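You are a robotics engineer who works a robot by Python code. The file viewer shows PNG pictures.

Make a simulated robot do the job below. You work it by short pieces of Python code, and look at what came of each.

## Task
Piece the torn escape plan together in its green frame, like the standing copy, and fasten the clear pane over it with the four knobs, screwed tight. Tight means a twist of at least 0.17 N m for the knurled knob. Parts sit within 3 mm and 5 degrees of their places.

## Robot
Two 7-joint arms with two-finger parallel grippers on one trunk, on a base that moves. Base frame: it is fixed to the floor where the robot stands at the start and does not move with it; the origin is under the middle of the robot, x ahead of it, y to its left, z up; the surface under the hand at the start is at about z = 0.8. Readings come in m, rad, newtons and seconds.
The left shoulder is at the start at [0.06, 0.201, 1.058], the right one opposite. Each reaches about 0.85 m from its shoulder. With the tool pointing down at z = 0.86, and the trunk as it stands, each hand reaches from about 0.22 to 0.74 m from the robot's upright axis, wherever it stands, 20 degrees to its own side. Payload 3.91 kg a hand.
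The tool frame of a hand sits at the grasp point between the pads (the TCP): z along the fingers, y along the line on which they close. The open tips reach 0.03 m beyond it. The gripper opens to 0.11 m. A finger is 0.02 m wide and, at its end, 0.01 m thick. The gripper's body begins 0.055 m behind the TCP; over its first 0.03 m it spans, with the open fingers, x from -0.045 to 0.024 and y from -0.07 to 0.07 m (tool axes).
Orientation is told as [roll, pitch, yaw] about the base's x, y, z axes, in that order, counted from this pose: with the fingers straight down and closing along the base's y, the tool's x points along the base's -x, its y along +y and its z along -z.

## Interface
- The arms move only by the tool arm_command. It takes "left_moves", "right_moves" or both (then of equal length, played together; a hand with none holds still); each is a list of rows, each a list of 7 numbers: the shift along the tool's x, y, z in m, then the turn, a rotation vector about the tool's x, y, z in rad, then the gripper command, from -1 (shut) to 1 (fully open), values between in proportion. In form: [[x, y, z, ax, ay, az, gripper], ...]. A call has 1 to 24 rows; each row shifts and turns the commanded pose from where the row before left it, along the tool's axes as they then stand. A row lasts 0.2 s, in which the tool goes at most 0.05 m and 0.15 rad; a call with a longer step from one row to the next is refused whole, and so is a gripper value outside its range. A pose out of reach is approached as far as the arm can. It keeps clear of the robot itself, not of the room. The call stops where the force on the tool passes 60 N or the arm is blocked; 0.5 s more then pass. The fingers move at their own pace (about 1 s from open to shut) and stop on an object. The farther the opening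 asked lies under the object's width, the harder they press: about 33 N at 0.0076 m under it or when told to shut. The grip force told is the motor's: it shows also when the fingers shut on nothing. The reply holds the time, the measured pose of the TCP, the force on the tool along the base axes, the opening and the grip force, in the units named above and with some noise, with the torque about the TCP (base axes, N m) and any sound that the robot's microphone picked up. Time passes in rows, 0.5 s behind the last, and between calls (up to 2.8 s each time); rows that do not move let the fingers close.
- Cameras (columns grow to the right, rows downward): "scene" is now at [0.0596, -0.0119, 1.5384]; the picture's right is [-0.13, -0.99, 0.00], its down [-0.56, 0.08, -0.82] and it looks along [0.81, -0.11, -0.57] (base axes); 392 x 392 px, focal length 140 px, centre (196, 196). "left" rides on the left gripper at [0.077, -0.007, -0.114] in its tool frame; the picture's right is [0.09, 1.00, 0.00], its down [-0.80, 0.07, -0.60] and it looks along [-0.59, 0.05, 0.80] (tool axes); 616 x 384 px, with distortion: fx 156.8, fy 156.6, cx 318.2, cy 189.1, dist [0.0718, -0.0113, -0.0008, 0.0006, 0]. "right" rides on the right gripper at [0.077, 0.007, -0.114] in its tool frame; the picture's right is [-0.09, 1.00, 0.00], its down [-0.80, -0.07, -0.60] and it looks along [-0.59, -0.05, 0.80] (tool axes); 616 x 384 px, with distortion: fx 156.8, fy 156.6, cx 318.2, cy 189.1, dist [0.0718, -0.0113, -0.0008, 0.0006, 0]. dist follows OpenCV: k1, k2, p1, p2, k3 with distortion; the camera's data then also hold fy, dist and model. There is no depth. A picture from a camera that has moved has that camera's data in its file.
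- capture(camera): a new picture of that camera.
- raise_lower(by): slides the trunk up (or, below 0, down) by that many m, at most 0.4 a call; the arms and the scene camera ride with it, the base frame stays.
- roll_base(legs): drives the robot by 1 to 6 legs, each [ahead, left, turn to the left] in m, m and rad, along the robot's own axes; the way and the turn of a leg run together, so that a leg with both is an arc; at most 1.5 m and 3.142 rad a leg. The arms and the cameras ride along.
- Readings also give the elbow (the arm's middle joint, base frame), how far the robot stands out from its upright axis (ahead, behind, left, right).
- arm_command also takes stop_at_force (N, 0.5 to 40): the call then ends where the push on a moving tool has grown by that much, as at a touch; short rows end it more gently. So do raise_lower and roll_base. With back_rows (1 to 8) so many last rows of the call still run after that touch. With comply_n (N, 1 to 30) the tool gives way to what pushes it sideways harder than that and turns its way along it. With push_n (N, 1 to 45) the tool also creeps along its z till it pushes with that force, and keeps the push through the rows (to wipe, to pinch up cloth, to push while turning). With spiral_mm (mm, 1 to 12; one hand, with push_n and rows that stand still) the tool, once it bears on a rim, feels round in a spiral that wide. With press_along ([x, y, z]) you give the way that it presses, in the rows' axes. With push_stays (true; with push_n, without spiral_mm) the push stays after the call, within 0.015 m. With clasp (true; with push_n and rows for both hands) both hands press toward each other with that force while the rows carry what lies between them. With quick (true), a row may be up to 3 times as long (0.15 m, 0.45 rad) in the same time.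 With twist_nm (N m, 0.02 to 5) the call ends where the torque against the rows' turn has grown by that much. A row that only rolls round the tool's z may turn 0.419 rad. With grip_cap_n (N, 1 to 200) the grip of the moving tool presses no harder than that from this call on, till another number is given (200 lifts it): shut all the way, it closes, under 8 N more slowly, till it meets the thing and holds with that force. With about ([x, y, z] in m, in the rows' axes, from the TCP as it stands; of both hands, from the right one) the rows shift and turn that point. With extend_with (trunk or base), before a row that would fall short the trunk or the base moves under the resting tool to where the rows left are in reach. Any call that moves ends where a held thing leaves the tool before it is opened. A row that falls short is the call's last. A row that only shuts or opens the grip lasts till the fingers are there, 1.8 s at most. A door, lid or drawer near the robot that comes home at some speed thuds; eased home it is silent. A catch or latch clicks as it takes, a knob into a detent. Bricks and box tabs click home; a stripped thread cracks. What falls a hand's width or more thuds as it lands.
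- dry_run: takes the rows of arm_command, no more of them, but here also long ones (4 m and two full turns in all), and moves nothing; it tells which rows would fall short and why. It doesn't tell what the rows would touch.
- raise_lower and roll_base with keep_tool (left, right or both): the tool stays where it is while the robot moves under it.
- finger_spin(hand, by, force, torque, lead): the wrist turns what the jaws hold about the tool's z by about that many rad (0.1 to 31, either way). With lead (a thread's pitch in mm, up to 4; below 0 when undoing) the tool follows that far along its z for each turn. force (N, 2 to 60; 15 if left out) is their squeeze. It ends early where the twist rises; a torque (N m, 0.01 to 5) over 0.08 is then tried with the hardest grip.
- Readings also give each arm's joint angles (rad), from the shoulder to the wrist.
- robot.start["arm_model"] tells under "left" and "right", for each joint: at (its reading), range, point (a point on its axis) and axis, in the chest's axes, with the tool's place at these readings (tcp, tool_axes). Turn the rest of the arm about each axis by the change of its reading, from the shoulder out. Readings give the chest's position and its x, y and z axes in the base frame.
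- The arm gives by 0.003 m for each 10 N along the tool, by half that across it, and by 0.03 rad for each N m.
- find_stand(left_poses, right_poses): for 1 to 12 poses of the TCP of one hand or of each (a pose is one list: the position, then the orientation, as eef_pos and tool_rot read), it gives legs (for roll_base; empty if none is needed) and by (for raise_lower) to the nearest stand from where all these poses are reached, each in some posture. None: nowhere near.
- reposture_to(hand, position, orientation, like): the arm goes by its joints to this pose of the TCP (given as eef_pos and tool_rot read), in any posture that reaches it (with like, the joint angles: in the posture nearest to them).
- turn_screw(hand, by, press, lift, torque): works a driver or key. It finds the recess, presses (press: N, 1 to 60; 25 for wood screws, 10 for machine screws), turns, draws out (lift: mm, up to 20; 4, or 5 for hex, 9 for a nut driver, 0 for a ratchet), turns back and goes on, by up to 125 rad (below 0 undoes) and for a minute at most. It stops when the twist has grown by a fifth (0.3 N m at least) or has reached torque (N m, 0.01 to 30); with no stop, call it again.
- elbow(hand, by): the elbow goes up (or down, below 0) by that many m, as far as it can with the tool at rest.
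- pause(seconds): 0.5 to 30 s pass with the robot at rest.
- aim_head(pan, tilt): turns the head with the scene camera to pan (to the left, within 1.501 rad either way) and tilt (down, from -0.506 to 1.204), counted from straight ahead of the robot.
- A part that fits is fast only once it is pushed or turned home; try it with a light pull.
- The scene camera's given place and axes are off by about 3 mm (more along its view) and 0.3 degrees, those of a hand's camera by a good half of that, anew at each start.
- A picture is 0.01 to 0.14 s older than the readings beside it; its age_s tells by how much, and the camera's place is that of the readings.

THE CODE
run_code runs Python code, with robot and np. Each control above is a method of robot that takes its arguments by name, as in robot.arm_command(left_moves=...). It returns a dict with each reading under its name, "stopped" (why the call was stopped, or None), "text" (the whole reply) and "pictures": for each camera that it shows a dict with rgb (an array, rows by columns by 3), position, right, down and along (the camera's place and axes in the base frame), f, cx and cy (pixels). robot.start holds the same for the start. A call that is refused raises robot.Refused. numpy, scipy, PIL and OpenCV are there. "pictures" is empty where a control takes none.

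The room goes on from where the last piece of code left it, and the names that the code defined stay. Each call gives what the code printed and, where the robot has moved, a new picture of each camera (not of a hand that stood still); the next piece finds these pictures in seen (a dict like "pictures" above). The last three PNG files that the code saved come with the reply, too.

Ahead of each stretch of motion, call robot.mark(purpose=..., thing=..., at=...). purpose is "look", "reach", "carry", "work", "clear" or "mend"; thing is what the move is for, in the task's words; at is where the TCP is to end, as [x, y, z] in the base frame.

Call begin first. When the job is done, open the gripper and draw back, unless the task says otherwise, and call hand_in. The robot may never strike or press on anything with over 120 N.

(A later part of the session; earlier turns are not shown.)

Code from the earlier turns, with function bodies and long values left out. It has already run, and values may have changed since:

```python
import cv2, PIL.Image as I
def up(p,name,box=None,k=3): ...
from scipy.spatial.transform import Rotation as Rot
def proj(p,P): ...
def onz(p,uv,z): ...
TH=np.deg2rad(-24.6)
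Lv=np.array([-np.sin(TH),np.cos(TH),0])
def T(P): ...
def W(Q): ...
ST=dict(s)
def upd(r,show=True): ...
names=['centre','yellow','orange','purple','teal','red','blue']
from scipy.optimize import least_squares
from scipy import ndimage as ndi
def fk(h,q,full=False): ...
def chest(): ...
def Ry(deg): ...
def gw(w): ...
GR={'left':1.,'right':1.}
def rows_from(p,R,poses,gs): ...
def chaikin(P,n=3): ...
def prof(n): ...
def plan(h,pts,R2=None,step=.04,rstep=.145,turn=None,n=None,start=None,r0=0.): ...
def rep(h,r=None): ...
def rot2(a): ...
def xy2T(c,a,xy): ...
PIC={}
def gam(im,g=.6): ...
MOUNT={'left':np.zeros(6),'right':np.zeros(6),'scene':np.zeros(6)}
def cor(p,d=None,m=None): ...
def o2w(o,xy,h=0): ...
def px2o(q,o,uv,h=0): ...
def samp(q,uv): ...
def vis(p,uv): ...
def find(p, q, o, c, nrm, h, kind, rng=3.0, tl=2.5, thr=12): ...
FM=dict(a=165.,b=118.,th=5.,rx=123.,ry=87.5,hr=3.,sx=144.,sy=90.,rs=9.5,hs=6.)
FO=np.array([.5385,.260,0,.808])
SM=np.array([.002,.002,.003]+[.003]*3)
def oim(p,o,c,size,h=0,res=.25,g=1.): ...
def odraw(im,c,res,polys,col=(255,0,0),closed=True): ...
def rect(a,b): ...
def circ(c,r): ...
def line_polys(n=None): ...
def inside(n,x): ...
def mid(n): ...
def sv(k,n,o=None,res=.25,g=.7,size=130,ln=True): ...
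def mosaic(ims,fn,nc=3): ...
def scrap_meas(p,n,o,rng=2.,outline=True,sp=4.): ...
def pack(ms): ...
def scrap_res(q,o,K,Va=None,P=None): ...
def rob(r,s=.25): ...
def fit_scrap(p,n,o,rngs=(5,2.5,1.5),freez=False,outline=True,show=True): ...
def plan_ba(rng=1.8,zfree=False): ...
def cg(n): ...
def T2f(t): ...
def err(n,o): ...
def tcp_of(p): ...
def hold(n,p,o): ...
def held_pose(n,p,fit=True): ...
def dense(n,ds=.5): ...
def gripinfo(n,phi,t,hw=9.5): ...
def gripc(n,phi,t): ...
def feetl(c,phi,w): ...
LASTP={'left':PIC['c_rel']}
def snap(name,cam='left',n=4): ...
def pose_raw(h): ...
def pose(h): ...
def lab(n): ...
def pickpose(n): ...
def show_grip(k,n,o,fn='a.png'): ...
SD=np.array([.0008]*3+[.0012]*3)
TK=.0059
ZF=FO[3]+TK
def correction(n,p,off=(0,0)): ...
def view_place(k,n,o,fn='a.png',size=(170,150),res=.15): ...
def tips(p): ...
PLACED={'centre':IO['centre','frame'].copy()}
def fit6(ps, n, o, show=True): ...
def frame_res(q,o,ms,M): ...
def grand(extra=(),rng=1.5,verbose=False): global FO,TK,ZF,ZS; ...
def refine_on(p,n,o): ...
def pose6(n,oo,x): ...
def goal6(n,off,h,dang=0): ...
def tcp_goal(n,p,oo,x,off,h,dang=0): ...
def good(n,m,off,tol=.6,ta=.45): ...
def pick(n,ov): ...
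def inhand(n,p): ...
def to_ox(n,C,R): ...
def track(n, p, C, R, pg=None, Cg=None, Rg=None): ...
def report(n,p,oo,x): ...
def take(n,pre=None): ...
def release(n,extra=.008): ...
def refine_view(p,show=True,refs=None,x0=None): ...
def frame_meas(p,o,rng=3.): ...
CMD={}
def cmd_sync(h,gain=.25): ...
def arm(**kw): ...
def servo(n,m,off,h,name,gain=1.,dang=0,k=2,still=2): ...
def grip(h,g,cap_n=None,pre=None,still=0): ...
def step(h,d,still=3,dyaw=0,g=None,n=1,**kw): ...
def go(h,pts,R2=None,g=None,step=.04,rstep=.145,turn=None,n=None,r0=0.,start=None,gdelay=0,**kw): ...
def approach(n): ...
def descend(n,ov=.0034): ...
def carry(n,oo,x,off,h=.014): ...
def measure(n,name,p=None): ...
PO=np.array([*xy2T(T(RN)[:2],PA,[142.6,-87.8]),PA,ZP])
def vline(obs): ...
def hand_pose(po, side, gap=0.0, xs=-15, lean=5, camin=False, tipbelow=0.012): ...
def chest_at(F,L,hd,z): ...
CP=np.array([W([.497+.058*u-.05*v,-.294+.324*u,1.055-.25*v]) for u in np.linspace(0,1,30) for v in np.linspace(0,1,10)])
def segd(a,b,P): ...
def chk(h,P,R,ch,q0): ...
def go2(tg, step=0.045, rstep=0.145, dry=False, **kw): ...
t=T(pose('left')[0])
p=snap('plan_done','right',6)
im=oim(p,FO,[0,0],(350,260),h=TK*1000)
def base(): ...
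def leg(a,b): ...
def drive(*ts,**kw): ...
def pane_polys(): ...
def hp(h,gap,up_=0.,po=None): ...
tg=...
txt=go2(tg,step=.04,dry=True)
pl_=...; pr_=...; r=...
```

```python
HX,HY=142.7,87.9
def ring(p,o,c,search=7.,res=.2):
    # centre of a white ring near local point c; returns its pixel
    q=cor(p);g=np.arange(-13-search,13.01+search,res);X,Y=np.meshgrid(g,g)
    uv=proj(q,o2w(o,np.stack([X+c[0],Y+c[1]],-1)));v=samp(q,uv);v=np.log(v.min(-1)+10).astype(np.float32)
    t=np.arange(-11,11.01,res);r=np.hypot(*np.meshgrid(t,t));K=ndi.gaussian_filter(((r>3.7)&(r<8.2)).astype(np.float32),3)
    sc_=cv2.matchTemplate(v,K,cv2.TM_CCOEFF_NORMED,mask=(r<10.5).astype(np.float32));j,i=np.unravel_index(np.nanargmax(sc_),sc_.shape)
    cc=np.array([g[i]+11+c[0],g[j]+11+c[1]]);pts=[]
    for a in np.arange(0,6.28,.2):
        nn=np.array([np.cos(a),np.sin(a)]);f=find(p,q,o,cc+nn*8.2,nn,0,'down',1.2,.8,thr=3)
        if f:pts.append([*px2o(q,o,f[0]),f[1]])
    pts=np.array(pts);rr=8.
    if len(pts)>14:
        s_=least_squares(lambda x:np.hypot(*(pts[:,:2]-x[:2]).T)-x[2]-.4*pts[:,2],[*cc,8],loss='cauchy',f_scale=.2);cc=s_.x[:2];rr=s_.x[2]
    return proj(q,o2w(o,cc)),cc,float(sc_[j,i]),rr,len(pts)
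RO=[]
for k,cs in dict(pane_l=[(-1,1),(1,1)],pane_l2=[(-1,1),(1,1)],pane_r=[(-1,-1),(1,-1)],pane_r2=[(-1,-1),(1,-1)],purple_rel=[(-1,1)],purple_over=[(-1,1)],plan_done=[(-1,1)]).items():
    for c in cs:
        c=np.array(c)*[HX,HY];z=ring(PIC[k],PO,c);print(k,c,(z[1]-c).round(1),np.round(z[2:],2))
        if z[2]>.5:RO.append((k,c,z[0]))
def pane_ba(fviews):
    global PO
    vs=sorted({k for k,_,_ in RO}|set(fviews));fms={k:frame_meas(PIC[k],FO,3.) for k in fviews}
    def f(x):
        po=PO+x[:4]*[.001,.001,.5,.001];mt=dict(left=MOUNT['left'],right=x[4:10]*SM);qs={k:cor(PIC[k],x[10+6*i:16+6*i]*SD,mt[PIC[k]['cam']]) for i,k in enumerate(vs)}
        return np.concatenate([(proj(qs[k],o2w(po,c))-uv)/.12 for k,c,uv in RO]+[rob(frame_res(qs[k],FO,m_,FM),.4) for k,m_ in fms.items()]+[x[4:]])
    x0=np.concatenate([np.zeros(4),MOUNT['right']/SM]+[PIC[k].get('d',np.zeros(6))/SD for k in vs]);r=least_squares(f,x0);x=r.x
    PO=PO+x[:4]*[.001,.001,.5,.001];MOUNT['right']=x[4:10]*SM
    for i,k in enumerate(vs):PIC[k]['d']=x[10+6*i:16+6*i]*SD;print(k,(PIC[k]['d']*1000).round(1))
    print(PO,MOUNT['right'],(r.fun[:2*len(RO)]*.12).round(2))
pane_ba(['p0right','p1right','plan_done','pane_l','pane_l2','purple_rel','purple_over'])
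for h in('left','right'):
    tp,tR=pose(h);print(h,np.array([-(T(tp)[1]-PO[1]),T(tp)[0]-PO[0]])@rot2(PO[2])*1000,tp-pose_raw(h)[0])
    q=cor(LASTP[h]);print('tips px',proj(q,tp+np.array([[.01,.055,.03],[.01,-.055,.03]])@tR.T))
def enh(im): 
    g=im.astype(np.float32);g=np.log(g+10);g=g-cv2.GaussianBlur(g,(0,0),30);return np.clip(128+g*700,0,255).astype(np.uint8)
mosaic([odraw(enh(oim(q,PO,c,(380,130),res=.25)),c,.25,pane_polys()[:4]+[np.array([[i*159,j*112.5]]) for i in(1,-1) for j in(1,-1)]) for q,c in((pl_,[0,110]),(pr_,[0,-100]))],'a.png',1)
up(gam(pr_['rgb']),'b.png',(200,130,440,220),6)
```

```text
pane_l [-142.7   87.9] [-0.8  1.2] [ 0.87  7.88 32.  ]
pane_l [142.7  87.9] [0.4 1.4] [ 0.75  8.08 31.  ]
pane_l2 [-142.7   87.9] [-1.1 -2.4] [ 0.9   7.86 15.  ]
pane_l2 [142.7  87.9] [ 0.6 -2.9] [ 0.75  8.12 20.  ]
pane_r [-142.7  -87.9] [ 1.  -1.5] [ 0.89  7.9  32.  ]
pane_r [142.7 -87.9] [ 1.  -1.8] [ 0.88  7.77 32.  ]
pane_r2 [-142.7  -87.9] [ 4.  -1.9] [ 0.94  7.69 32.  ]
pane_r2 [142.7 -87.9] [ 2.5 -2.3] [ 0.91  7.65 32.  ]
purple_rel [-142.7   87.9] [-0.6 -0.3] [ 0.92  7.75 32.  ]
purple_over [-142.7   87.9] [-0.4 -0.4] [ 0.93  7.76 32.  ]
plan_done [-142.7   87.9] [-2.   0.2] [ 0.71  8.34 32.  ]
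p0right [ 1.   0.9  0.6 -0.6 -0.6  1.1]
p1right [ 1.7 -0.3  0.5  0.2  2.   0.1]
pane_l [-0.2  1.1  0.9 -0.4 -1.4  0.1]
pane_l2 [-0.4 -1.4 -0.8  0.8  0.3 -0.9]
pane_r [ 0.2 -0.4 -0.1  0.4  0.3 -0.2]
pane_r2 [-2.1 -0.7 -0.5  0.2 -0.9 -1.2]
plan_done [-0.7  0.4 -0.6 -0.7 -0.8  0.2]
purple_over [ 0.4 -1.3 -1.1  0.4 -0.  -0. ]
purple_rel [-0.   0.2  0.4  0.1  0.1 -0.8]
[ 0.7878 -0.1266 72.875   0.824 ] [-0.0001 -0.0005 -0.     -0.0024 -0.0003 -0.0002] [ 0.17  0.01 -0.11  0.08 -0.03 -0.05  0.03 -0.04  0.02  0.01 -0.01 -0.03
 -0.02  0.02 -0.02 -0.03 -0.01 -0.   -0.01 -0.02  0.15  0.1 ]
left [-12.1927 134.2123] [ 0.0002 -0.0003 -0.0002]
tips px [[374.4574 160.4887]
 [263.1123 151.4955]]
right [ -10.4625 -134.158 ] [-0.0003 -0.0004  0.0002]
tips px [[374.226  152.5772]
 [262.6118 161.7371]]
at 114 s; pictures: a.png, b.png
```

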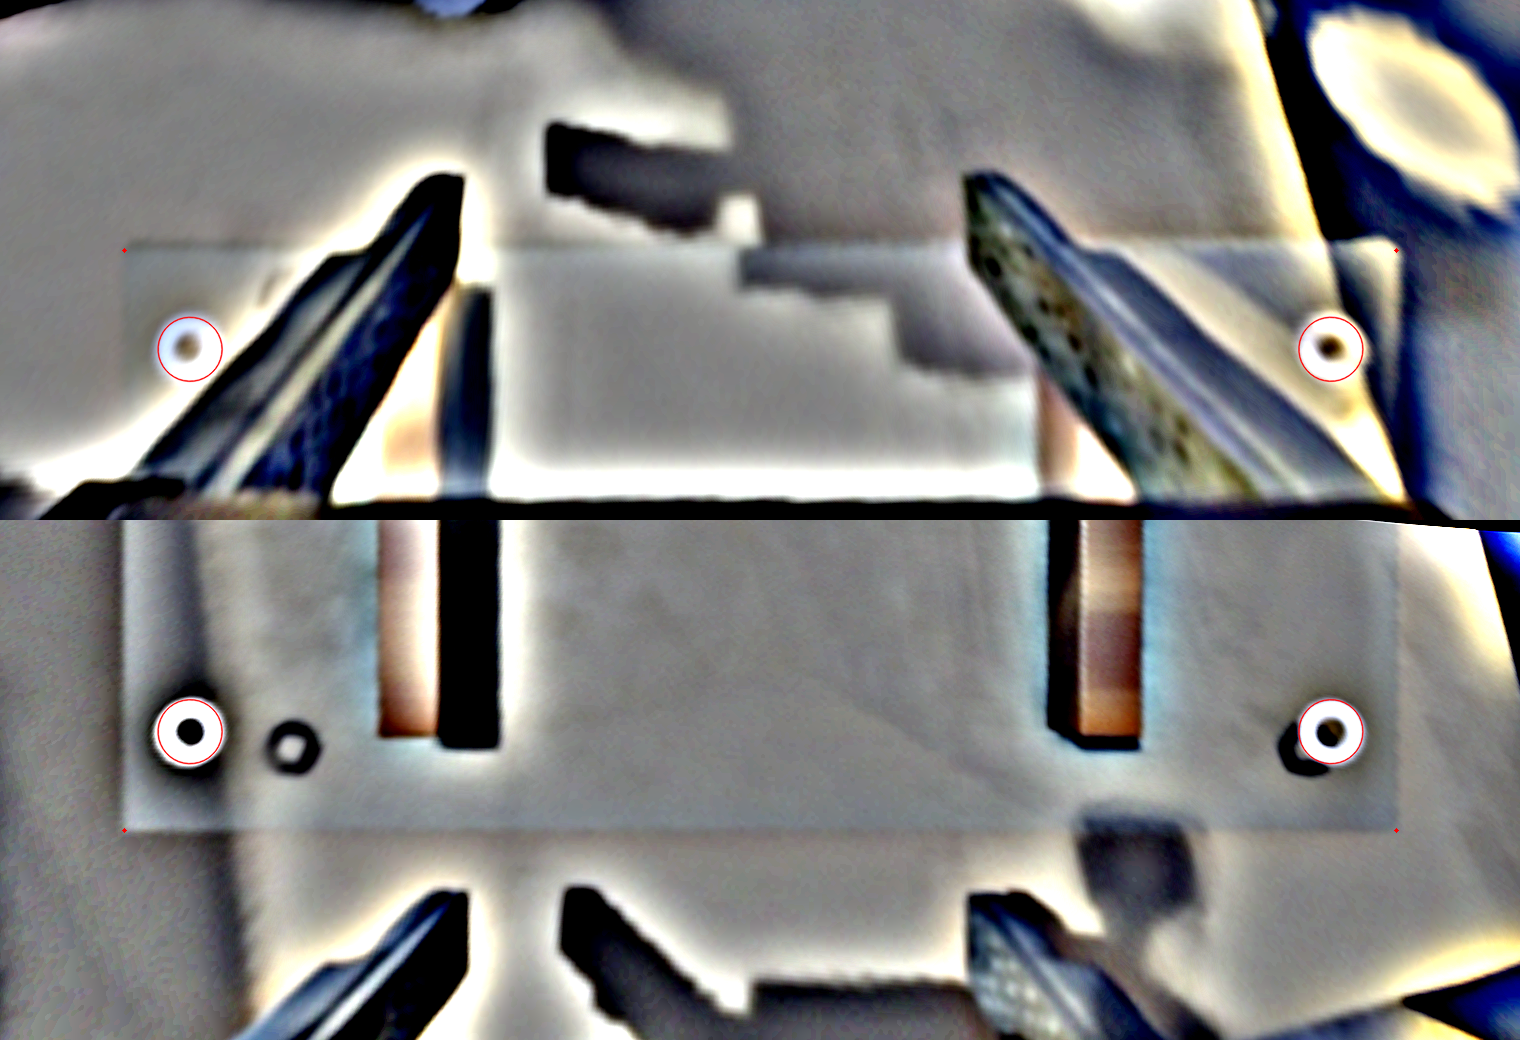

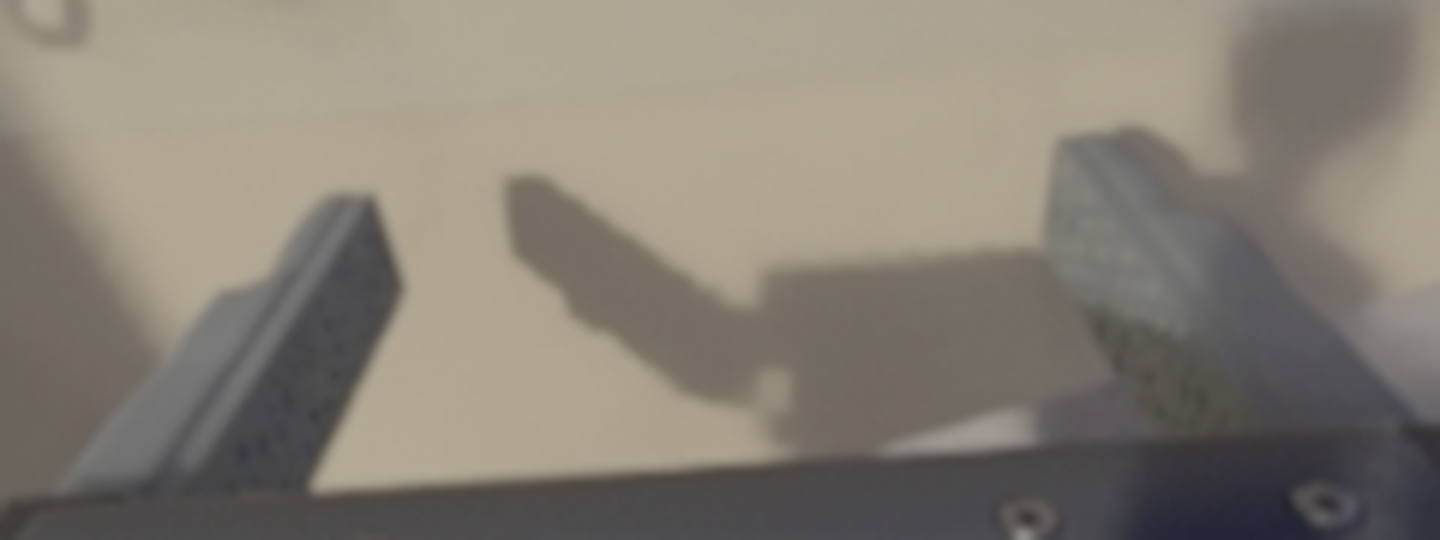

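```python
tg={h:dict(pts=[hp(h,.007,.002)[0],hp(h,.0005)[0]],R=hp(h,0)[1],start=pose(h)) for h in('left','right')}
r=go2(tg,step=.012)
def pane_loc(P,po=None): po=PO if po is None else po;t=T(P);return np.r_[np.array([-(t[1]-po[1]),t[0]-po[0]])@rot2(po[2]),t[2]-po[3]]*1000
print([pane_loc(pose_raw(h)[0]).round(1) for h in('left','right')])
def about_pt():
    pr,Rr=pose_raw('right');pl,_=pose_raw('left');return (Rr.T@((pl+pr)/2-[0,0,.017]-pr)).tolist()
if max(np.linalg.norm(r[h+'_contact_force']) for h in('left','right'))<4:
    robot.mark(purpose='reach',thing='clear pane',at=hp('right',-.0015)[0].tolist())
    Z0=[[0,0,0,0,0,0,1.]]
    r=arm(left_moves=Z0*4,right_moves=Z0*4,clasp=True,push_n=18,about=about_pt());print(r['text'])
    print([pane_loc(pose_raw(h)[0]).round(1) for h in('left','right')])
```

```text
left t 114.9 T [ 0.8129 -0.003   0.8384] yaw -107.34 z-axis [-0.0243 -0.0845] w 0.1101 gf 0.1 F [-0.6  1.1 -0.2] M [0.04 0.04 0.05] q [-0.044, 1.454, 0.433, 0.742, -0.778, 1.133, -1.115] chest z 1.1225 stop None
right t 114.9 T [ 0.7408 -0.2436  0.8382] yaw -106.89 z-axis [0.0241 0.0793] w 0.1101 gf 0.0 F [ 0.2 -0.2  0.3] M [ 0.   -0.01  0.  ] q [0.087, 1.215, -0.026, 0.97, -0.298, 0.944, 1.691] chest z 1.1225 stop None
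   left joints allow a turn about the tool's z of [1.92, -4.363]
   right joints allow a turn about the tool's z of [1.745, -4.887]
[array([-12.4, 125.5,  14.4]), array([ -10.5, -125.7,   14.2])]
clock: 116.0
left_eef_pos: [0.7376, -0.3435, 0.8384]
left_tool_rot: [0.0, -0.066, -2.303]
left_contact_force: [11.6, 13.9, 0.7]
left_mean force: [8.17, 10.08, 0.43]
left_wrist_torque: [0.15, -0.32, -0.15]
left_grip_width: 0.11
left_gripper_force: 0.1
left_joint angles: [-0.059, 1.463, 0.422, 0.721, -0.785, 1.15, -1.108]
left_elbow: [0.6459, -0.0581, 1.161]
right_eef_pos: [0.5712, -0.5281, 0.8383]
right_tool_rot: [0.001, 0.067, -2.305]
right_contact_force: [-10.6, -13.8, -1.2]
right_mean force: [-7.98, -9.99, 0.06]
right_wrist_torque: [-0.28, 0.21, -0.07]
right_grip_width: 0.1101
right_gripper_force: 0.1
right_joint angles: [0.075, 1.216, -0.038, 0.97, -0.304, 0.946, 1.712]
right_elbow: [0.3424, -0.4038, 1.2236]
left joints allow a turn about the tool's z of: [1.92, -4.363]
right joints allow a turn about the tool's z of: [1.745, -5.061]
trunk travel left (down, up): [-0.566, 0.024]
robot x, y, heading: [0.2125, 0.0381, -0.678]
stands out: [0.717, 0.287, 0.287, 0.327]
chest position: [0.2181, 0.0354, 1.1225]
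chest axes: [[0.7779, -0.6284, -0.0032], [0.6284, 0.7779, 0.0004], [0.0022, -0.0023, 1.0]]
head pan, tilt: [-0.133, 0.604]
[array([-11. , 123.6,  14.4]), array([ -12.3, -125. ,   14.3])]
at 116 s; pictures: scene, right, left
```

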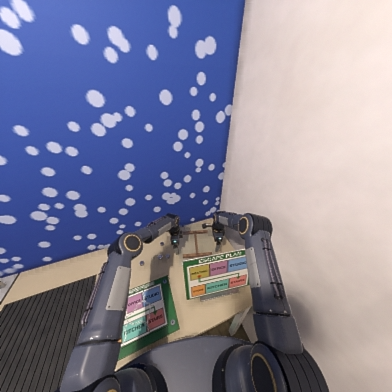

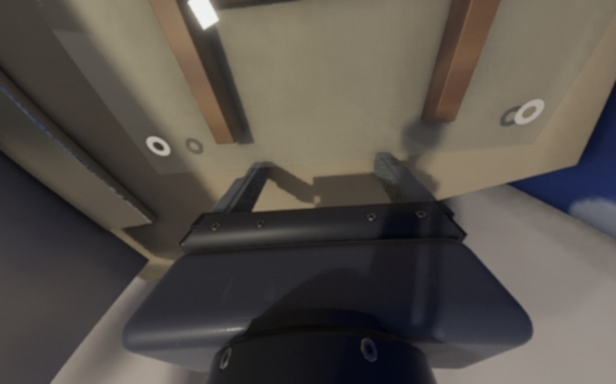

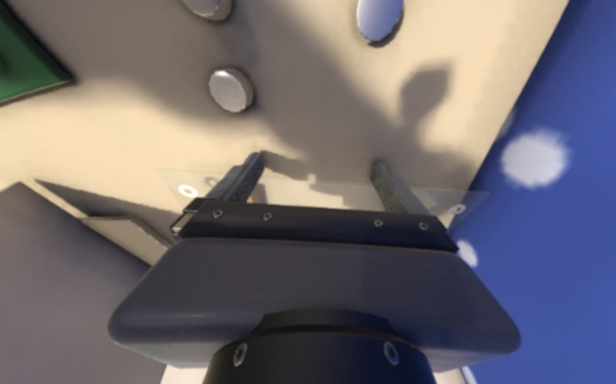

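```python
HS=('left','right');RC={h:hp(h,0)[1] for h in HS}
def carry2(d,rv=(0,0,0),n=4,still=0,push=18,pts=None,**kw):
    # shift the pane's held point by d (table axes) and turn it by rv (world)
    C=chaikin([np.zeros(3)]+[W(x) for x in(pts or [d])]);ds=np.r_[0,np.cumsum(np.linalg.norm(np.diff(C,axis=0),axis=1))];rows={}
    for h in HS:
        out=[(np.array([np.interp(u*ds[-1],ds,C[:,j]) for j in range(3)]),Rot.from_rotvec(np.array(rv)*u).as_matrix()@RC[h]) for u in prof(n)]
        rows[h+'_moves']=rows_from(np.zeros(3),RC[h],out,[1.]*n)+Z0*still
    pr,_=pose_raw('right');pl,_=pose_raw('left');ab=(RC['right'].T@((pl+pr)/2-[0,0,.017]-pr)).tolist()
    if kw.pop('dry',False):
        try:return robot.dry_run(**rows,about=ab)['text']
        except Exception as e:return str(e)
    r=arm(**rows,clasp=True,push_n=push,about=ab,**kw)
    for h in HS:RC[h]=Rot.from_rotvec(rv).as_matrix()@RC[h]
    rep('left');rep('right',r);return r
def rings(tag,po,search=7.):
    out=[]
    for h,j in(('left',1),('right',-1)):
        p=snap(tag+h[0],h,5)
        for i in(-1,1):
            c=np.array([i*HX,j*HY]);z=ring(p,po,c,search);out.append((p,c,z[0]));print(h,i,'px',z[0].round(2),(z[1]-c).round(1),np.round(z[2:],2))
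    return out
R_clasp=rings('clasp',PO)
MID0=(pose_raw('left')[0]+pose_raw('right')[0])/2
robot.mark(purpose='carry',thing='clear pane',at=hp('right',-.0015,po=np.r_[FO[:3],FO[3]+.01])[0].tolist())
r=carry2(None,pts=[[0,0,.03],[-.015,0,.045]],n=7,still=2)
def pane_now():
    pl,pr=pose_raw('left')[0],pose_raw('right')[0];d=T(pl-pr);a=np.rad2deg(np.arctan2(d[1],d[0]));t=T((pl+pr)/2)
    return np.array([*xy2T(t[:2],a,[11.6,0]),a,t[2]-.0144])
print(pane_now());R_up=rings('lift',pane_now())
```

```text
left -1 px [187.87 190.97] [ 2.2 -0.4] [ 0.89  7.71 17.  ]
left 1 px [456.46 209.14] [ 2.9 -2. ] [ 0.55  7.57 26.  ]
right -1 px [158.04 145.93] [0.7 0.2] [ 0.97  7.74 32.  ]
right 1 px [528.62 111.71] [ 0.  -1.2] [ 0.96  7.69 32.  ]
left t 118.0 T [ 0.7991 -0.0061  0.8824] yaw -107.29 z-axis [-0.0187 -0.0601] w 0.11 gf 0.1 F [ 4.7 18.4 -1.3] M [ 0.31 -0.11 -0.17] q [-0.073, 1.342, 0.424, 0.855, -0.768, 1.164, -1.049] chest z 1.1225 stop None
right t 118.0 T [ 0.7248 -0.2433  0.8823] yaw -107.46 z-axis [0.0179 0.0635] w 0.1101 gf 0.0 F [ -4.6 -16.6  -1.9] M [-0.34  0.13 -0.01] q [0.051, 1.091, -0.045, 1.084, -0.297, 0.963, 1.721] chest z 1.1225 stop None
   left_mean force [11.78, 14.31, -1.35]
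   right_mean force [-11.66, -14.12, -1.38]
   left joints allow a turn about the tool's z of [1.92, -4.363]
   right joints allow a turn about the tool's z of [1.745, -5.061]
[ 0.773  -0.1282 72.6008  0.8679]
left -1 px [187.72 191.06] [-0.2  1. ] [ 0.92  7.88 17.  ]
left 1 px [456.32 209.03] [-0.3  1.8] [ 0.88  7.7  29.  ]
right -1 px [157.95 146.  ] [0.3 1.4] [ 0.97  7.77 32.  ]
right 1 px [528.87 111.73] [-1.1  1. ] [ 0.99  7.65 32.  ]
at 118 s; pictures: scene, right, left
```

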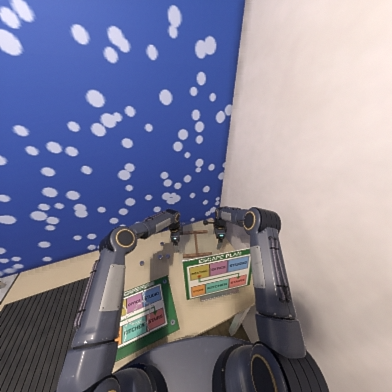

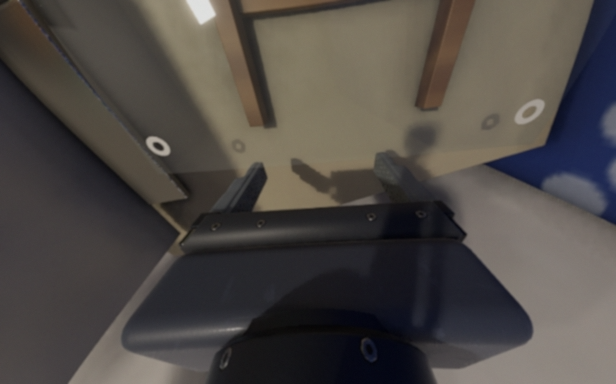

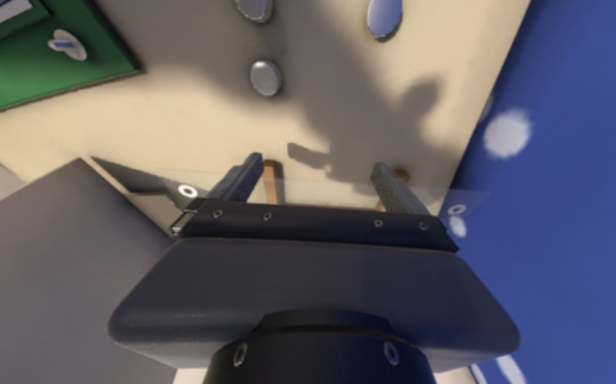

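```python
b0=base();S2=[np.array([b0[0],.47,b0[2]]),np.array([.10,.48,b0[2]])]
P_,R_,pts_,_=fk('right',ST['right_joint angles'],True);dm=[]
for a,b in((b0,S2[0]),(S2[0],S2[1])):
    for u in np.linspace(0,1,8):
        c,Rc=chest_at(*(a+(b-a)*u),1.1225);q=pts_@Rc.T+c;dm.append(min(segd(q[1],q[3],CP),segd(q[3],q[5],CP),segd(q[5],Rc@P_+c,CP)))
print(np.round(dm,3))
PF=np.r_[FO[:3],FO[3]+.0065+.003]
for h in HS:
    q=ST[h+'_joint angles']
    for u in np.linspace(0,1,7):
        po=np.array([.696,.229,72.6,.868])*(1-u)+u*PF+[0,.025*np.sin(np.pi*u),0,0]
        q,e,el,dc,_=chk(h,*hp(h,0,po=po),chest_at(*S2[1],1.1225),q);print(h,q.round(2),round(e,4),el,round(dc,3))
if min(dm)>.1:
    r=drive(*S2);print(pane_now());R_dr=rings('drv',pane_now())
```

```text
[0.145 0.14  0.136 0.131 0.126 0.121 0.121 0.14  0.14  0.135 0.13  0.125
 0.121 0.116 0.112 0.108]
left [-0.06  1.36  0.44  0.81 -0.76  1.18 -1.09] 0.0 [0.5272 0.5833 1.1955] 0.376
left [-0.04  1.37  0.46  0.81 -0.78  1.19 -1.3 ] 0.0 [0.5302 0.5907 1.1895] 0.385
left [-0.03  1.39  0.49  0.81 -0.81  1.2  -1.51] 0.0 [0.5317 0.5909 1.1818] 0.385
left [-0.04  1.43  0.51  0.78 -0.84  1.23 -1.7 ] 0.0 [0.5314 0.5827 1.1726] 0.373
left [-0.08  1.48  0.53  0.74 -0.87  1.25 -1.88] 0.0 [0.5284 0.5659 1.162 ] 0.349
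left [-0.13  1.53  0.55  0.68 -0.89  1.28 -2.05] 0.0 [0.5215 0.5417 1.1503] 0.315
left [-0.21  1.6   0.57  0.61 -0.91  1.3  -2.21] 0.0 [0.51   0.5131 1.1381] 0.273
right [ 0.07  1.11 -0.03  1.05 -0.28  0.98  1.7 ] 0.0 [0.3817 0.1267 1.2581] 0.103
right [ 0.01  0.99 -0.1   1.37 -0.26  0.76  1.96] 0.0 [0.3646 0.138  1.2974] 0.105
right [-0.09  0.92 -0.19  1.62 -0.23  0.57  2.22] 0.0 [0.355  0.1593 1.3242] 0.134
right [-0.21  0.89 -0.28  1.82 -0.18  0.4   2.45] 0.0 [0.3514 0.1873 1.3414] 0.174
right [-0.33  0.9  -0.36  1.98 -0.09  0.26  2.67] 0.0 [0.3517 0.2183 1.3504] 0.206
right [-0.44  0.93 -0.41  2.1   0.02  0.13  2.85] 0.0 [0.3543 0.2482 1.3525] 0.235
right [-0.52  0.97 -0.42  2.19  0.19  0.03  2.97] 0.0 [0.358  0.2751 1.3495] 0.262
base [  0.1051   0.4734 -14.3038] [0.702, 0.287, 0.287, 0.333] None
left t 121.2 T [0.7232 0.3507 0.8833] yaw -107.24 z-axis [-0.0198 -0.0639] w 0.11 gf 0.1 F [ 4.9 16.7 -0.8] M [ 0.34 -0.12 -0.17] q [-0.073, 1.34, 0.424, 0.855, -0.768, 1.164, -1.047] chest z 1.123 stop None
right t 121.2 T [0.65   0.114  0.8831] yaw -107.17 z-axis [0.0173 0.0626] w 0.1101 gf 0.0 F [ -5.2 -17.9  -0.9] M [-0.31  0.11  0.  ] q [0.051, 1.089, -0.045, 1.084, -0.297, 0.965, 1.721] chest z 1.123 stop None
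[ 0.6977  0.2289 72.8243  0.8688]
left -1 px [187.64 190.7 ] [2.6 2. ] [ 0.57  7.79 15.  ]
left 1 px [456.42 209.14] [-1.3  1.8] [ 0.95  7.64 29.  ]
right -1 px [157.94 145.98] [4.8 1.2] [ 0.92  7.47 32.  ]
right 1 px [528.83 111.53] [-1.   0.6] [ 0.82  7.6  32.  ]
at 121 s; pictures: scene, right, left
```

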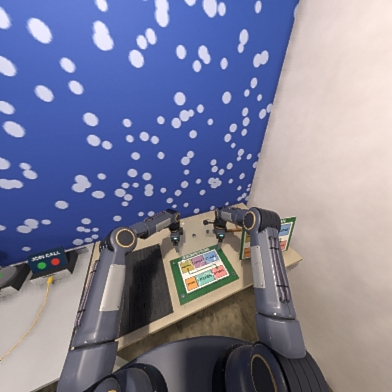

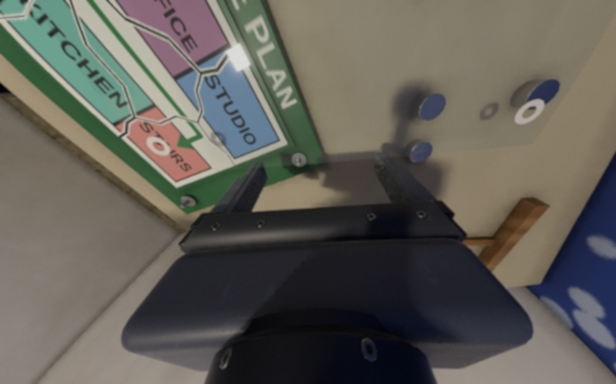

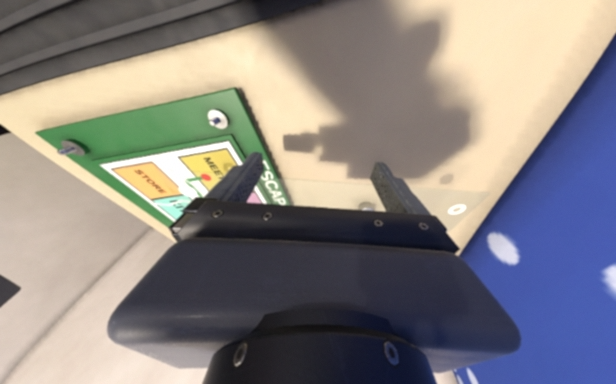

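```python
def rel_pane(b,b0,po):
    d=rot2(b[2]-b0[2])@(po[:2]-b0[:2]);return np.array([*(b[:2]+d),po[2]+b[2]-b0[2],po[3]])
b0=base();pn=pane_now()
for st in[(.08,.58,-30),(.07,.63,-35),(.08,.68,-40),(.10,.72,-45),(.12,.74,-50)]:
    st=np.array(st);p1=rel_pane(st,b0,pn);print(st,'pane',p1)
    for h in HS:
        q=ST[h+'_joint angles']
        for u in np.linspace(0,1,7):
            q,e,el,dc,_=chk(h,*hp(h,0,po=p1*(1-u)+u*PF),chest_at(*st,1.1225),q)
        print('   ',h,q.round(2),round(e,4),el,round(dc,3))
```

```text
[  0.08   0.58 -30.  ] pane [ 0.5844  0.1843 57.1281  0.8688]
    left [-0.14  1.67  0.54  0.27 -0.85  1.41 -2.26] 0.0 [0.4921 0.5106 1.1064] 0.273
    right [-0.45  1.03 -0.37  1.87 -0.    0.28  2.87] 0.0 [0.2847 0.2977 1.3308] 0.262
[  0.07   0.63 -35.  ] pane [ 0.538   0.1919 52.1281  0.8688]
    left [-0.24  1.88  0.54  0.06 -0.8   1.63 -2.46] 0.1759 [0.4292 0.4952 1.0516] 0.22
    right [-0.39  1.07 -0.33  1.7  -0.05  0.4   2.79] 0.0 [0.255  0.3159 1.3156] 0.262
[  0.08   0.68 -40.  ] pane [ 0.508   0.2027 47.1281  0.8688]
    left [-0.24  1.93  0.53  0.06 -0.79  1.72 -2.49] 0.2577 [0.4178 0.5135 1.0372] 0.219
    right [-0.33  1.1  -0.3   1.57 -0.08  0.49  2.71] 0.0 [0.2382 0.3361 1.3024] 0.262
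[  0.1    0.72 -45.  ] pane [ 0.4848  0.2073 42.1281  0.8688]
    left [-0.21  1.93  0.52  0.06 -0.78  1.73 -2.44] 0.2661 [0.4296 0.5288 1.0358] 0.226
    right [-0.3   1.12 -0.26  1.47 -0.11  0.55  2.63] 0.0 [0.2292 0.3548 1.2915] 0.262
[  0.12   0.74 -50.  ] pane [ 0.4586  0.1957 37.1281  0.8688]
    left [-0.13  1.85  0.52  0.06 -0.78  1.63 -2.32] 0.1849 [0.4636 0.5315 1.0499] 0.232
    right [-0.31  1.15 -0.24  1.41 -0.13  0.6   2.58] 0.0 [0.2243 0.3669 1.284 ] 0.262
at 121 s; pictures: none, as the robot has not moved
```

```python
def pane_rows(p1,p2,n,bulge=0.):
    rows={}
    for h in HS:
        rows[h+'_moves']=rows_from(*hp(h,0,po=p1),[hp(h,0,po=p1*(1-u)+u*p2+[0,bulge*np.sin(np.pi*u),0,0]) for u in prof(n)],[1.]*n)
    return rows
print(robot.dry_run(**pane_rows(pn,PF,14,.025))['text'])
for st in[(.105,.4734,-14.3),(.11,.52,-22),(.11,.56,-30),(.12,.58,-35),(.13,.61,-40),(.15,.64,-48),(.06,.40,-10),(.06,.46,-20),(.08,.5,-30),(.1,.56,-40)]:
  for zc in(1.1225,1.06):
    st=np.array(st);p1=rel_pane(st,b0,pn);o_=[]
    for h in HS:
        q=ST[h+'_joint angles']
        for u in np.linspace(0,1,7):
            q,e,el,dc,_=chk(h,*hp(h,0,po=p1*(1-u)+u*PF),chest_at(*st,zc),q)
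        o_.append((q.round(2).tolist(),round(float(e),3)))
    print(st,zc,'pane',p1[:3].round(2),o_)
```

```text
every row is in reach
[  0.105    0.4734 -14.3   ] 1.1225 pane [ 0.7   0.23 72.83] [([-0.18, 1.57, 0.56, 0.69, -0.92, 1.27, -2.19], 0.0), ([-0.54, 0.98, -0.42, 2.2, 0.21, 0.02, 2.97], 0.0)]
[  0.105    0.4734 -14.3   ] 1.06 pane [ 0.7   0.23 72.83] [([-0.2, 1.45, 0.59, 0.74, -0.89, 1.36, -2.17], 0.0), ([-0.72, 0.79, -0.55, 2.24, 0.22, 0.21, 2.97], 0.0)]
[  0.11   0.52 -22.  ] 1.1225 pane [ 0.66  0.2  65.13] [([-0.12, 1.54, 0.55, 0.7, -0.9, 1.26, -2.12], 0.0), ([-0.51, 0.98, -0.41, 2.12, 0.09, 0.09, 2.93], 0.0)]
[  0.11   0.52 -22.  ] 1.06 pane [ 0.66  0.2  65.13] [([-0.14, 1.43, 0.58, 0.75, -0.88, 1.35, -2.1], 0.0), ([-0.63, 0.79, -0.49, 2.16, 0.05, 0.27, 2.97], 0.0)]
[  0.11   0.56 -30.  ] 1.1225 pane [ 0.61  0.16 57.13] [([-0.04, 1.5, 0.54, 0.71, -0.89, 1.25, -2.07], 0.0), ([-0.5, 1.01, -0.38, 1.99, 0.02, 0.19, 2.88], 0.0)]
[  0.11   0.56 -30.  ] 1.06 pane [ 0.61  0.16 57.13] [([-0.06, 1.39, 0.56, 0.76, -0.86, 1.33, -2.05], 0.0), ([-0.57, 0.82, -0.4, 2.02, -0.08, 0.35, 2.97], 0.0)]
[  0.12   0.58 -35.  ] 1.1225 pane [ 0.59  0.14 52.13] [([0.03, 1.45, 0.53, 0.8, -0.89, 1.21, -2.0], 0.0), ([-0.5, 1.02, -0.36, 1.94, -0.01, 0.23, 2.84], 0.0)]
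[  0.12   0.58 -35.  ] 1.06 pane [ 0.59  0.14 52.13] [([0.01, 1.34, 0.55, 0.84, -0.86, 1.3, -1.98], 0.0), ([-0.56, 0.84, -0.36, 1.97, -0.11, 0.38, 2.93], 0.0)]
[  0.13   0.61 -40.  ] 1.1225 pane [ 0.56  0.13 47.13] [([0.07, 1.43, 0.52, 0.82, -0.88, 1.2, -1.95], 0.0), ([-0.48, 1.04, -0.33, 1.87, -0.05, 0.28, 2.79], 0.0)]
[  0.13   0.61 -40.  ] 1.06 pane [ 0.56  0.13 47.13] [([0.05, 1.31, 0.55, 0.86, -0.85, 1.29, -1.94], 0.0), ([-0.52, 0.86, -0.33, 1.9, -0.13, 0.43, 2.86], 0.0)]
[  0.15   0.64 -48.  ] 1.1225 pane [ 0.51  0.11 39.13] [([0.18, 1.34, 0.5, 0.94, -0.88, 1.14, -1.85], 0.0), ([-0.49, 1.07, -0.29, 1.78, -0.09, 0.35, 2.73], 0.0)]
[  0.15   0.64 -48.  ] 1.06 pane [ 0.51  0.11 39.13] [([0.16, 1.23, 0.53, 0.98, -0.84, 1.23, -1.84], 0.0), ([-0.52, 0.91, -0.27, 1.81, -0.16, 0.49, 2.78], 0.0)]
[  0.06   0.4  -10.  ] 1.1225 pane [ 0.67  0.2  77.13] [([-0.15, 1.58, 0.56, 0.59, -0.91, 1.32, -2.37], 0.0), ([-0.73, 1.07, -0.46, 2.07, 0.47, 0.15, 2.97], 0.0)]
[  0.06   0.4  -10.  ] 1.06 pane [ 0.67  0.2  77.13] [([-0.16, 1.47, 0.59, 0.65, -0.89, 1.4, -2.35], 0.0), ([-0.91, 0.93, -0.63, 2.1, 0.48, 0.33, 2.97], 0.0)]
[  0.06   0.46 -20.  ] 1.1225 pane [ 0.63  0.16 67.13] [([-0.05, 1.54, 0.55, 0.63, -0.9, 1.3, -2.27], 0.0), ([-0.68, 1.08, -0.43, 1.98, 0.27, 0.21, 2.97], 0.0)]
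[  0.06   0.46 -20.  ] 1.06 pane [ 0.63  0.16 67.13] [([-0.07, 1.42, 0.57, 0.68, -0.88, 1.38, -2.25], 0.0), ([-0.81, 0.92, -0.54, 2.01, 0.27, 0.37, 2.97], 0.0)]
[  0.08   0.5  -30.  ] 1.1225 pane [ 0.58  0.1  57.13] [([0.1, 1.41, 0.53, 0.86, -0.91, 1.2, -2.11], 0.0), ([-0.68, 1.09, -0.38, 1.92, 0.12, 0.25, 2.97], 0.0)]
[  0.08   0.5  -30.  ] 1.06 pane [ 0.58  0.1  57.13] [([0.08, 1.29, 0.56, 0.9, -0.88, 1.29, -2.1], 0.0), ([-0.78, 0.93, -0.45, 1.95, 0.13, 0.4, 2.97], 0.0)]
[  0.1    0.56 -40.  ] 1.1225 pane [ 0.53  0.08 47.13] [([0.19, 1.34, 0.51, 0.94, -0.89, 1.16, -2.0], 0.0), ([-0.62, 1.1, -0.32, 1.82, -0.01, 0.31, 2.91], 0.0)]
[  0.1    0.56 -40.  ] 1.06 pane [ 0.53  0.08 47.13] [([0.17, 1.23, 0.55, 0.97, -0.86, 1.25, -1.99], 0.0), ([-0.66, 0.93, -0.32, 1.85, -0.09, 0.45, 2.97], 0.0)]
at 121 s; pictures: scene
```

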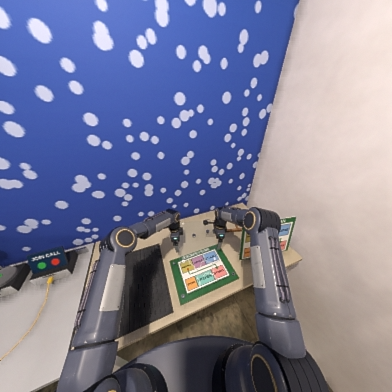

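```python
def midT(): return T((pose_raw('left')[0]+pose_raw('right')[0])/2)
goalT=xy2T(FO[:2],FO[2],[-11.6,0]);m0=midT();d=(goalT-m0[:2])/2+[0,.025]
r=carry2([*d,0],rv=[0,0,np.deg2rad(-36.5)],n=11)
print(pane_now())
pl,pr=pose_raw('left')[0],pose_raw('right')[0]
if not r['stopped'] and abs(pl[2]-pr[2])<.004 and 12<np.linalg.norm(r['left_contact_force'])<26:
    d=goalT-midT()[:2]
    r=carry2(None,pts=[[*(d*.75+[0,.008]),0],[*d,-.015]],rv=[0,0,np.deg2rad(FO[2]-pane_now()[2])],n=11);print(pane_now())
R_ov=rings('ov',pane_now())
```

```text
left t 123.8 T [0.7082 0.3558 0.8842] yaw -143.64 z-axis [-0.0516 -0.0293] w 0.11 gf 0.1 F [15.8 11.9 -1. ] M [ 0.25 -0.26 -0.08] q [-0.047, 1.333, 0.494, 0.904, -0.84, 1.211, -1.632] chest z 1.1229 stop None
right t 123.8 T [0.5097 0.2074 0.882 ] yaw -143.44 z-axis [0.0464 0.0381] w 0.1101 gf 0.1 F [-16.6 -12.1  -1.3] M [-0.25  0.28  0.03] q [-0.284, 0.836, -0.323, 1.854, -0.145, 0.466, 2.447] chest z 1.1229 stop None
   left joints allow a turn about the tool's z of [1.396, -5.061]
   right joints allow a turn about the tool's z of [1.571, -6.283]
[ 0.6159  0.2723 36.7852  0.8687]
left t 126.5 T [0.6579 0.2782 0.8694] yaw 179.81 z-axis [-0.066   0.0002] w 0.1101 gf 0.0 F [18.8 -0.6 -1.6] M [ 0.03 -0.33  0.18] q [-0.19, 1.459, 0.553, 0.819, -0.902, 1.264, -2.122] chest z 1.1229 stop None
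right t 126.5 T [0.4097 0.2768 0.8675] yaw 179.75 z-axis [ 0.053  -0.0022] w 0.1101 gf 0.1 F [-17.4   1.9  -1.3] M [0.   0.38 0.07] q [-0.642, 0.874, -0.492, 2.229, 0.215, 0.152, 2.976] chest z 1.1229 stop None
   left joints allow a turn about the tool's z of [0.873, -5.585]
   right joints allow a turn about the tool's z of [1.047, -6.283]
[0.5339 0.2659 0.3375 0.854 ]
left -1 px [187.85 191.  ] [1.8 0.2] [ 0.8   7.85 16.  ]
left 1 px [456.26 209.02] [ 2.9 -3.2] [ 0.92  8.08 29.  ]
right -1 px [157.32 146.29] [3.3 3. ] [ 0.84  7.66 32.  ]
right 1 px [527.78 111.19] [-0.2  0.4] [0.18 8.   8.  ]
at 126 s; pictures: scene, right, left
```

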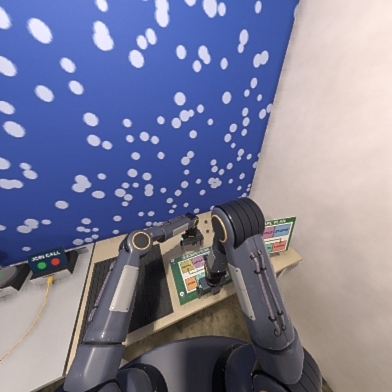

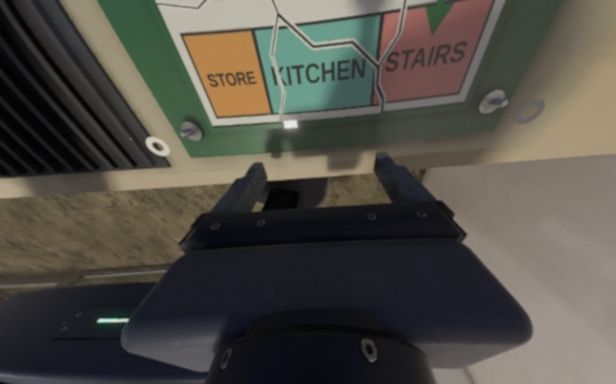

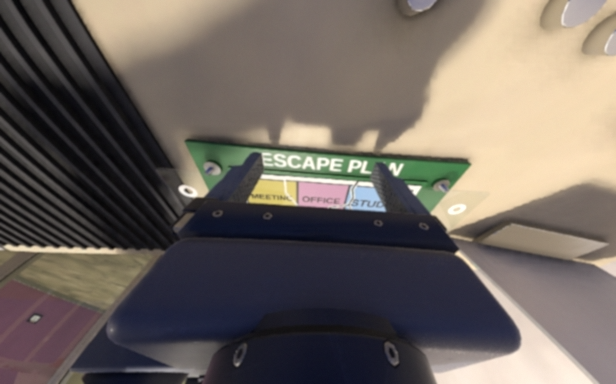

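```python
def ring2(p,uv0,z,search=2.5,res=.1):
    q=cor(p);o=np.r_[T(onz(q,uv0,z))[:2],0,z];g=np.arange(-11-search,11.01+search,res);X,Y=np.meshgrid(g,g)
    uv=proj(q,o2w(o,np.stack([X,Y],-1)));v=samp(q,uv);best=None
    t=np.arange(-11,11.01,res);r=np.hypot(*np.meshgrid(t,t));K=ndi.gaussian_filter(((r>3.7)&(r<8.1)).astype(np.float32),6)
    k=(len(g)-len(t))//2;mk=((r<10.3)&vis(p,uv)[k:k+len(t),k:k+len(t)]).astype(np.float32)
    for f in(np.log(v.min(-1)+10),np.log(v[...,2]+10)-np.log(v[...,1]+10)):
        sc_=cv2.matchTemplate(f.astype(np.float32),K,cv2.TM_CCOEFF_NORMED,mask=mk);j,i=np.unravel_index(np.nanargmax(sc_),sc_.shape)
        if best is None or sc_[j,i]>best[0]:best=(sc_[j,i],np.array([g[i]+11,g[j]+11]))
    return proj(q,o2w(o,best[1])),float(best[0])
RPX=[x[2] for x in R_up];CS=[x[1] for x in R_up]
def pane_meas(tag=None):
    ps={h:(snap(tag+h[0],h,5) if tag else LASTP[h]) for h in HS};z=pane_now()[3]
    refine_view(ps['left'],refs=[]);refine_view(ps['right'],refs=[]);ob=[]
    for i,(c,uv) in enumerate(zip(CS,RPX)):
        p=ps['left' if c[1]>0 else 'right'];u,sc_=ring2(p,uv,z)
        print(u.round(2),round(sc_,2),end=' | ')
        if sc_>.75:RPX[i]=u
        ob.append((cor(p),c,RPX[i]))
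    def pts(x): return [o2w(FO,rot2(x[2])@c+x[:2],x[3]+x[4]*c[0]/HX+x[5]*c[1]/HY) for c in CS]
    r=least_squares(lambda x:np.r_[np.concatenate([proj(q,P)-uv for (q,c,uv),P in zip(ob,pts(x))]),x[4]*.05],[0,0,0,(z-FO[3])*1000,0,0]);x=r.x
    print('\npane off',x[:2].round(2),'%.2f deg'%x[2],'top %.1f'%x[3],'tilt x,y (mm at holes)',x[4:].round(2),'res',r.fun.round(2));return x
xm=pane_meas()
def pane_show(h=6.5):
    mosaic([oim(LASTP['left' if c[1]>0 else 'right'],FO,c+[np.sign(c[0])*8,0],(70,50),h,.1,.7) for c in CS],'a.png',2)
pane_show()
```

```text
view 57 [13 19  0 25] mad 0.16 [-0.2 -0.8 -1.2  0.4  0.   0.5] {}
view 60 [26  0  0 34] mad 0.08 [-1.8  0.7  0.1  0.2 -1.1 -0.6] {}
[187.96 190.93] 0.82 | [456.29 208.97] 0.92 | [157.62 146.27] 0.84 | [528.87 111.73] 0.94 | 
pane off [-4.65 -3.15] 0.07 deg top 44.0 tilt x,y (mm at holes) [0.18 0.9 ] res [-0.16 -0.1   0.16 -0.22  0.06  0.05  0.01  0.17  0.01]
at 126 s; pictures: a.png
```

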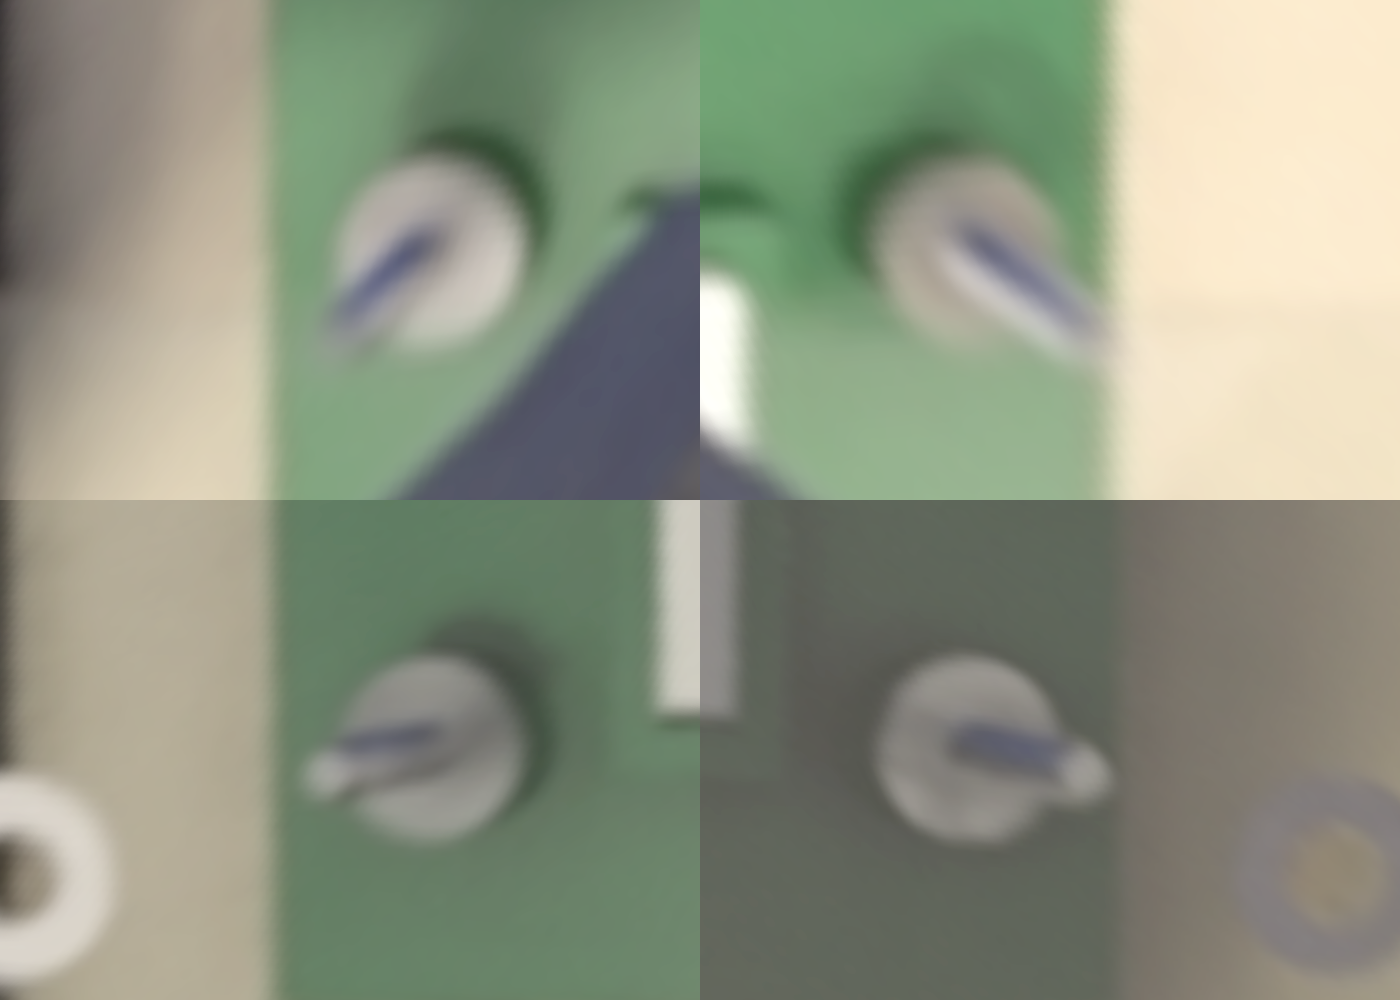

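```python
def pane_servo(x,top,gain=1.,n=4,level=True,**kw):
    d=xy2T([0,0],FO[2],-x[:2]*gain);rv=np.array([0,0,-np.deg2rad(x[2])*gain])+(Lv*x[5]/HY*.85 if level else 0)
    return carry2([*d,(top-x[3])/1000],rv,n=n,still=2,**kw)
r=pane_servo(xm,25.,n=5)
xm=pane_meas('pn1');pane_show(19)
```

```text
left t 128.1 T [0.6617 0.2732 0.8508] yaw 179.77 z-axis [-0.0769 -0.0017] w 0.1101 gf 0.1 F [18.7 -0.7 -1.2] M [-0.02 -0.42  0.08] q [-0.197, 1.518, 0.548, 0.749, -0.899, 1.264, -2.152] chest z 1.1229 stop None
right t 128.1 T [0.4124 0.273  0.8483] yaw 179.93 z-axis [ 0.052  -0.0001] w 0.1101 gf 0.1 F [-18.5   0.6   0.2] M [0.06 0.4  0.15] q [-0.579, 0.929, -0.459, 2.204, 0.218, 0.11, 2.955] chest z 1.1229 stop None
   left_mean force [16.55, -9.13, -1.06]
   right_mean force [-15.97, 8.77, -1.12]
   left joints allow a turn about the tool's z of [0.873, -5.585]
   right joints allow a turn about the tool's z of [1.047, -6.283]
view 50 [ 6 19  0 25] mad 0.36 [ 1.1  0.2 -0.1 -0.1  0.7  0.7] {}
view 55 [21  0  0 34] mad 0.09 [-0.5  0.5 -0.2  0.3  0.  -1.5] {}
[188.24 190.87] 0.9 | [456.57 208.98] 0.87 | [156.88 146.32] 0.87 | [528.87 111.73] 0.82 | 
pane off [-0.25 -0.3 ] 0.00 deg top 25.0 tilt x,y (mm at holes) [-0.34  0.48] res [-0.36 -0.04  0.17 -0.46  0.16 -0.09  0.08  0.4  -0.02]
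at 128 s; pictures: scene, right, left, a.png
```

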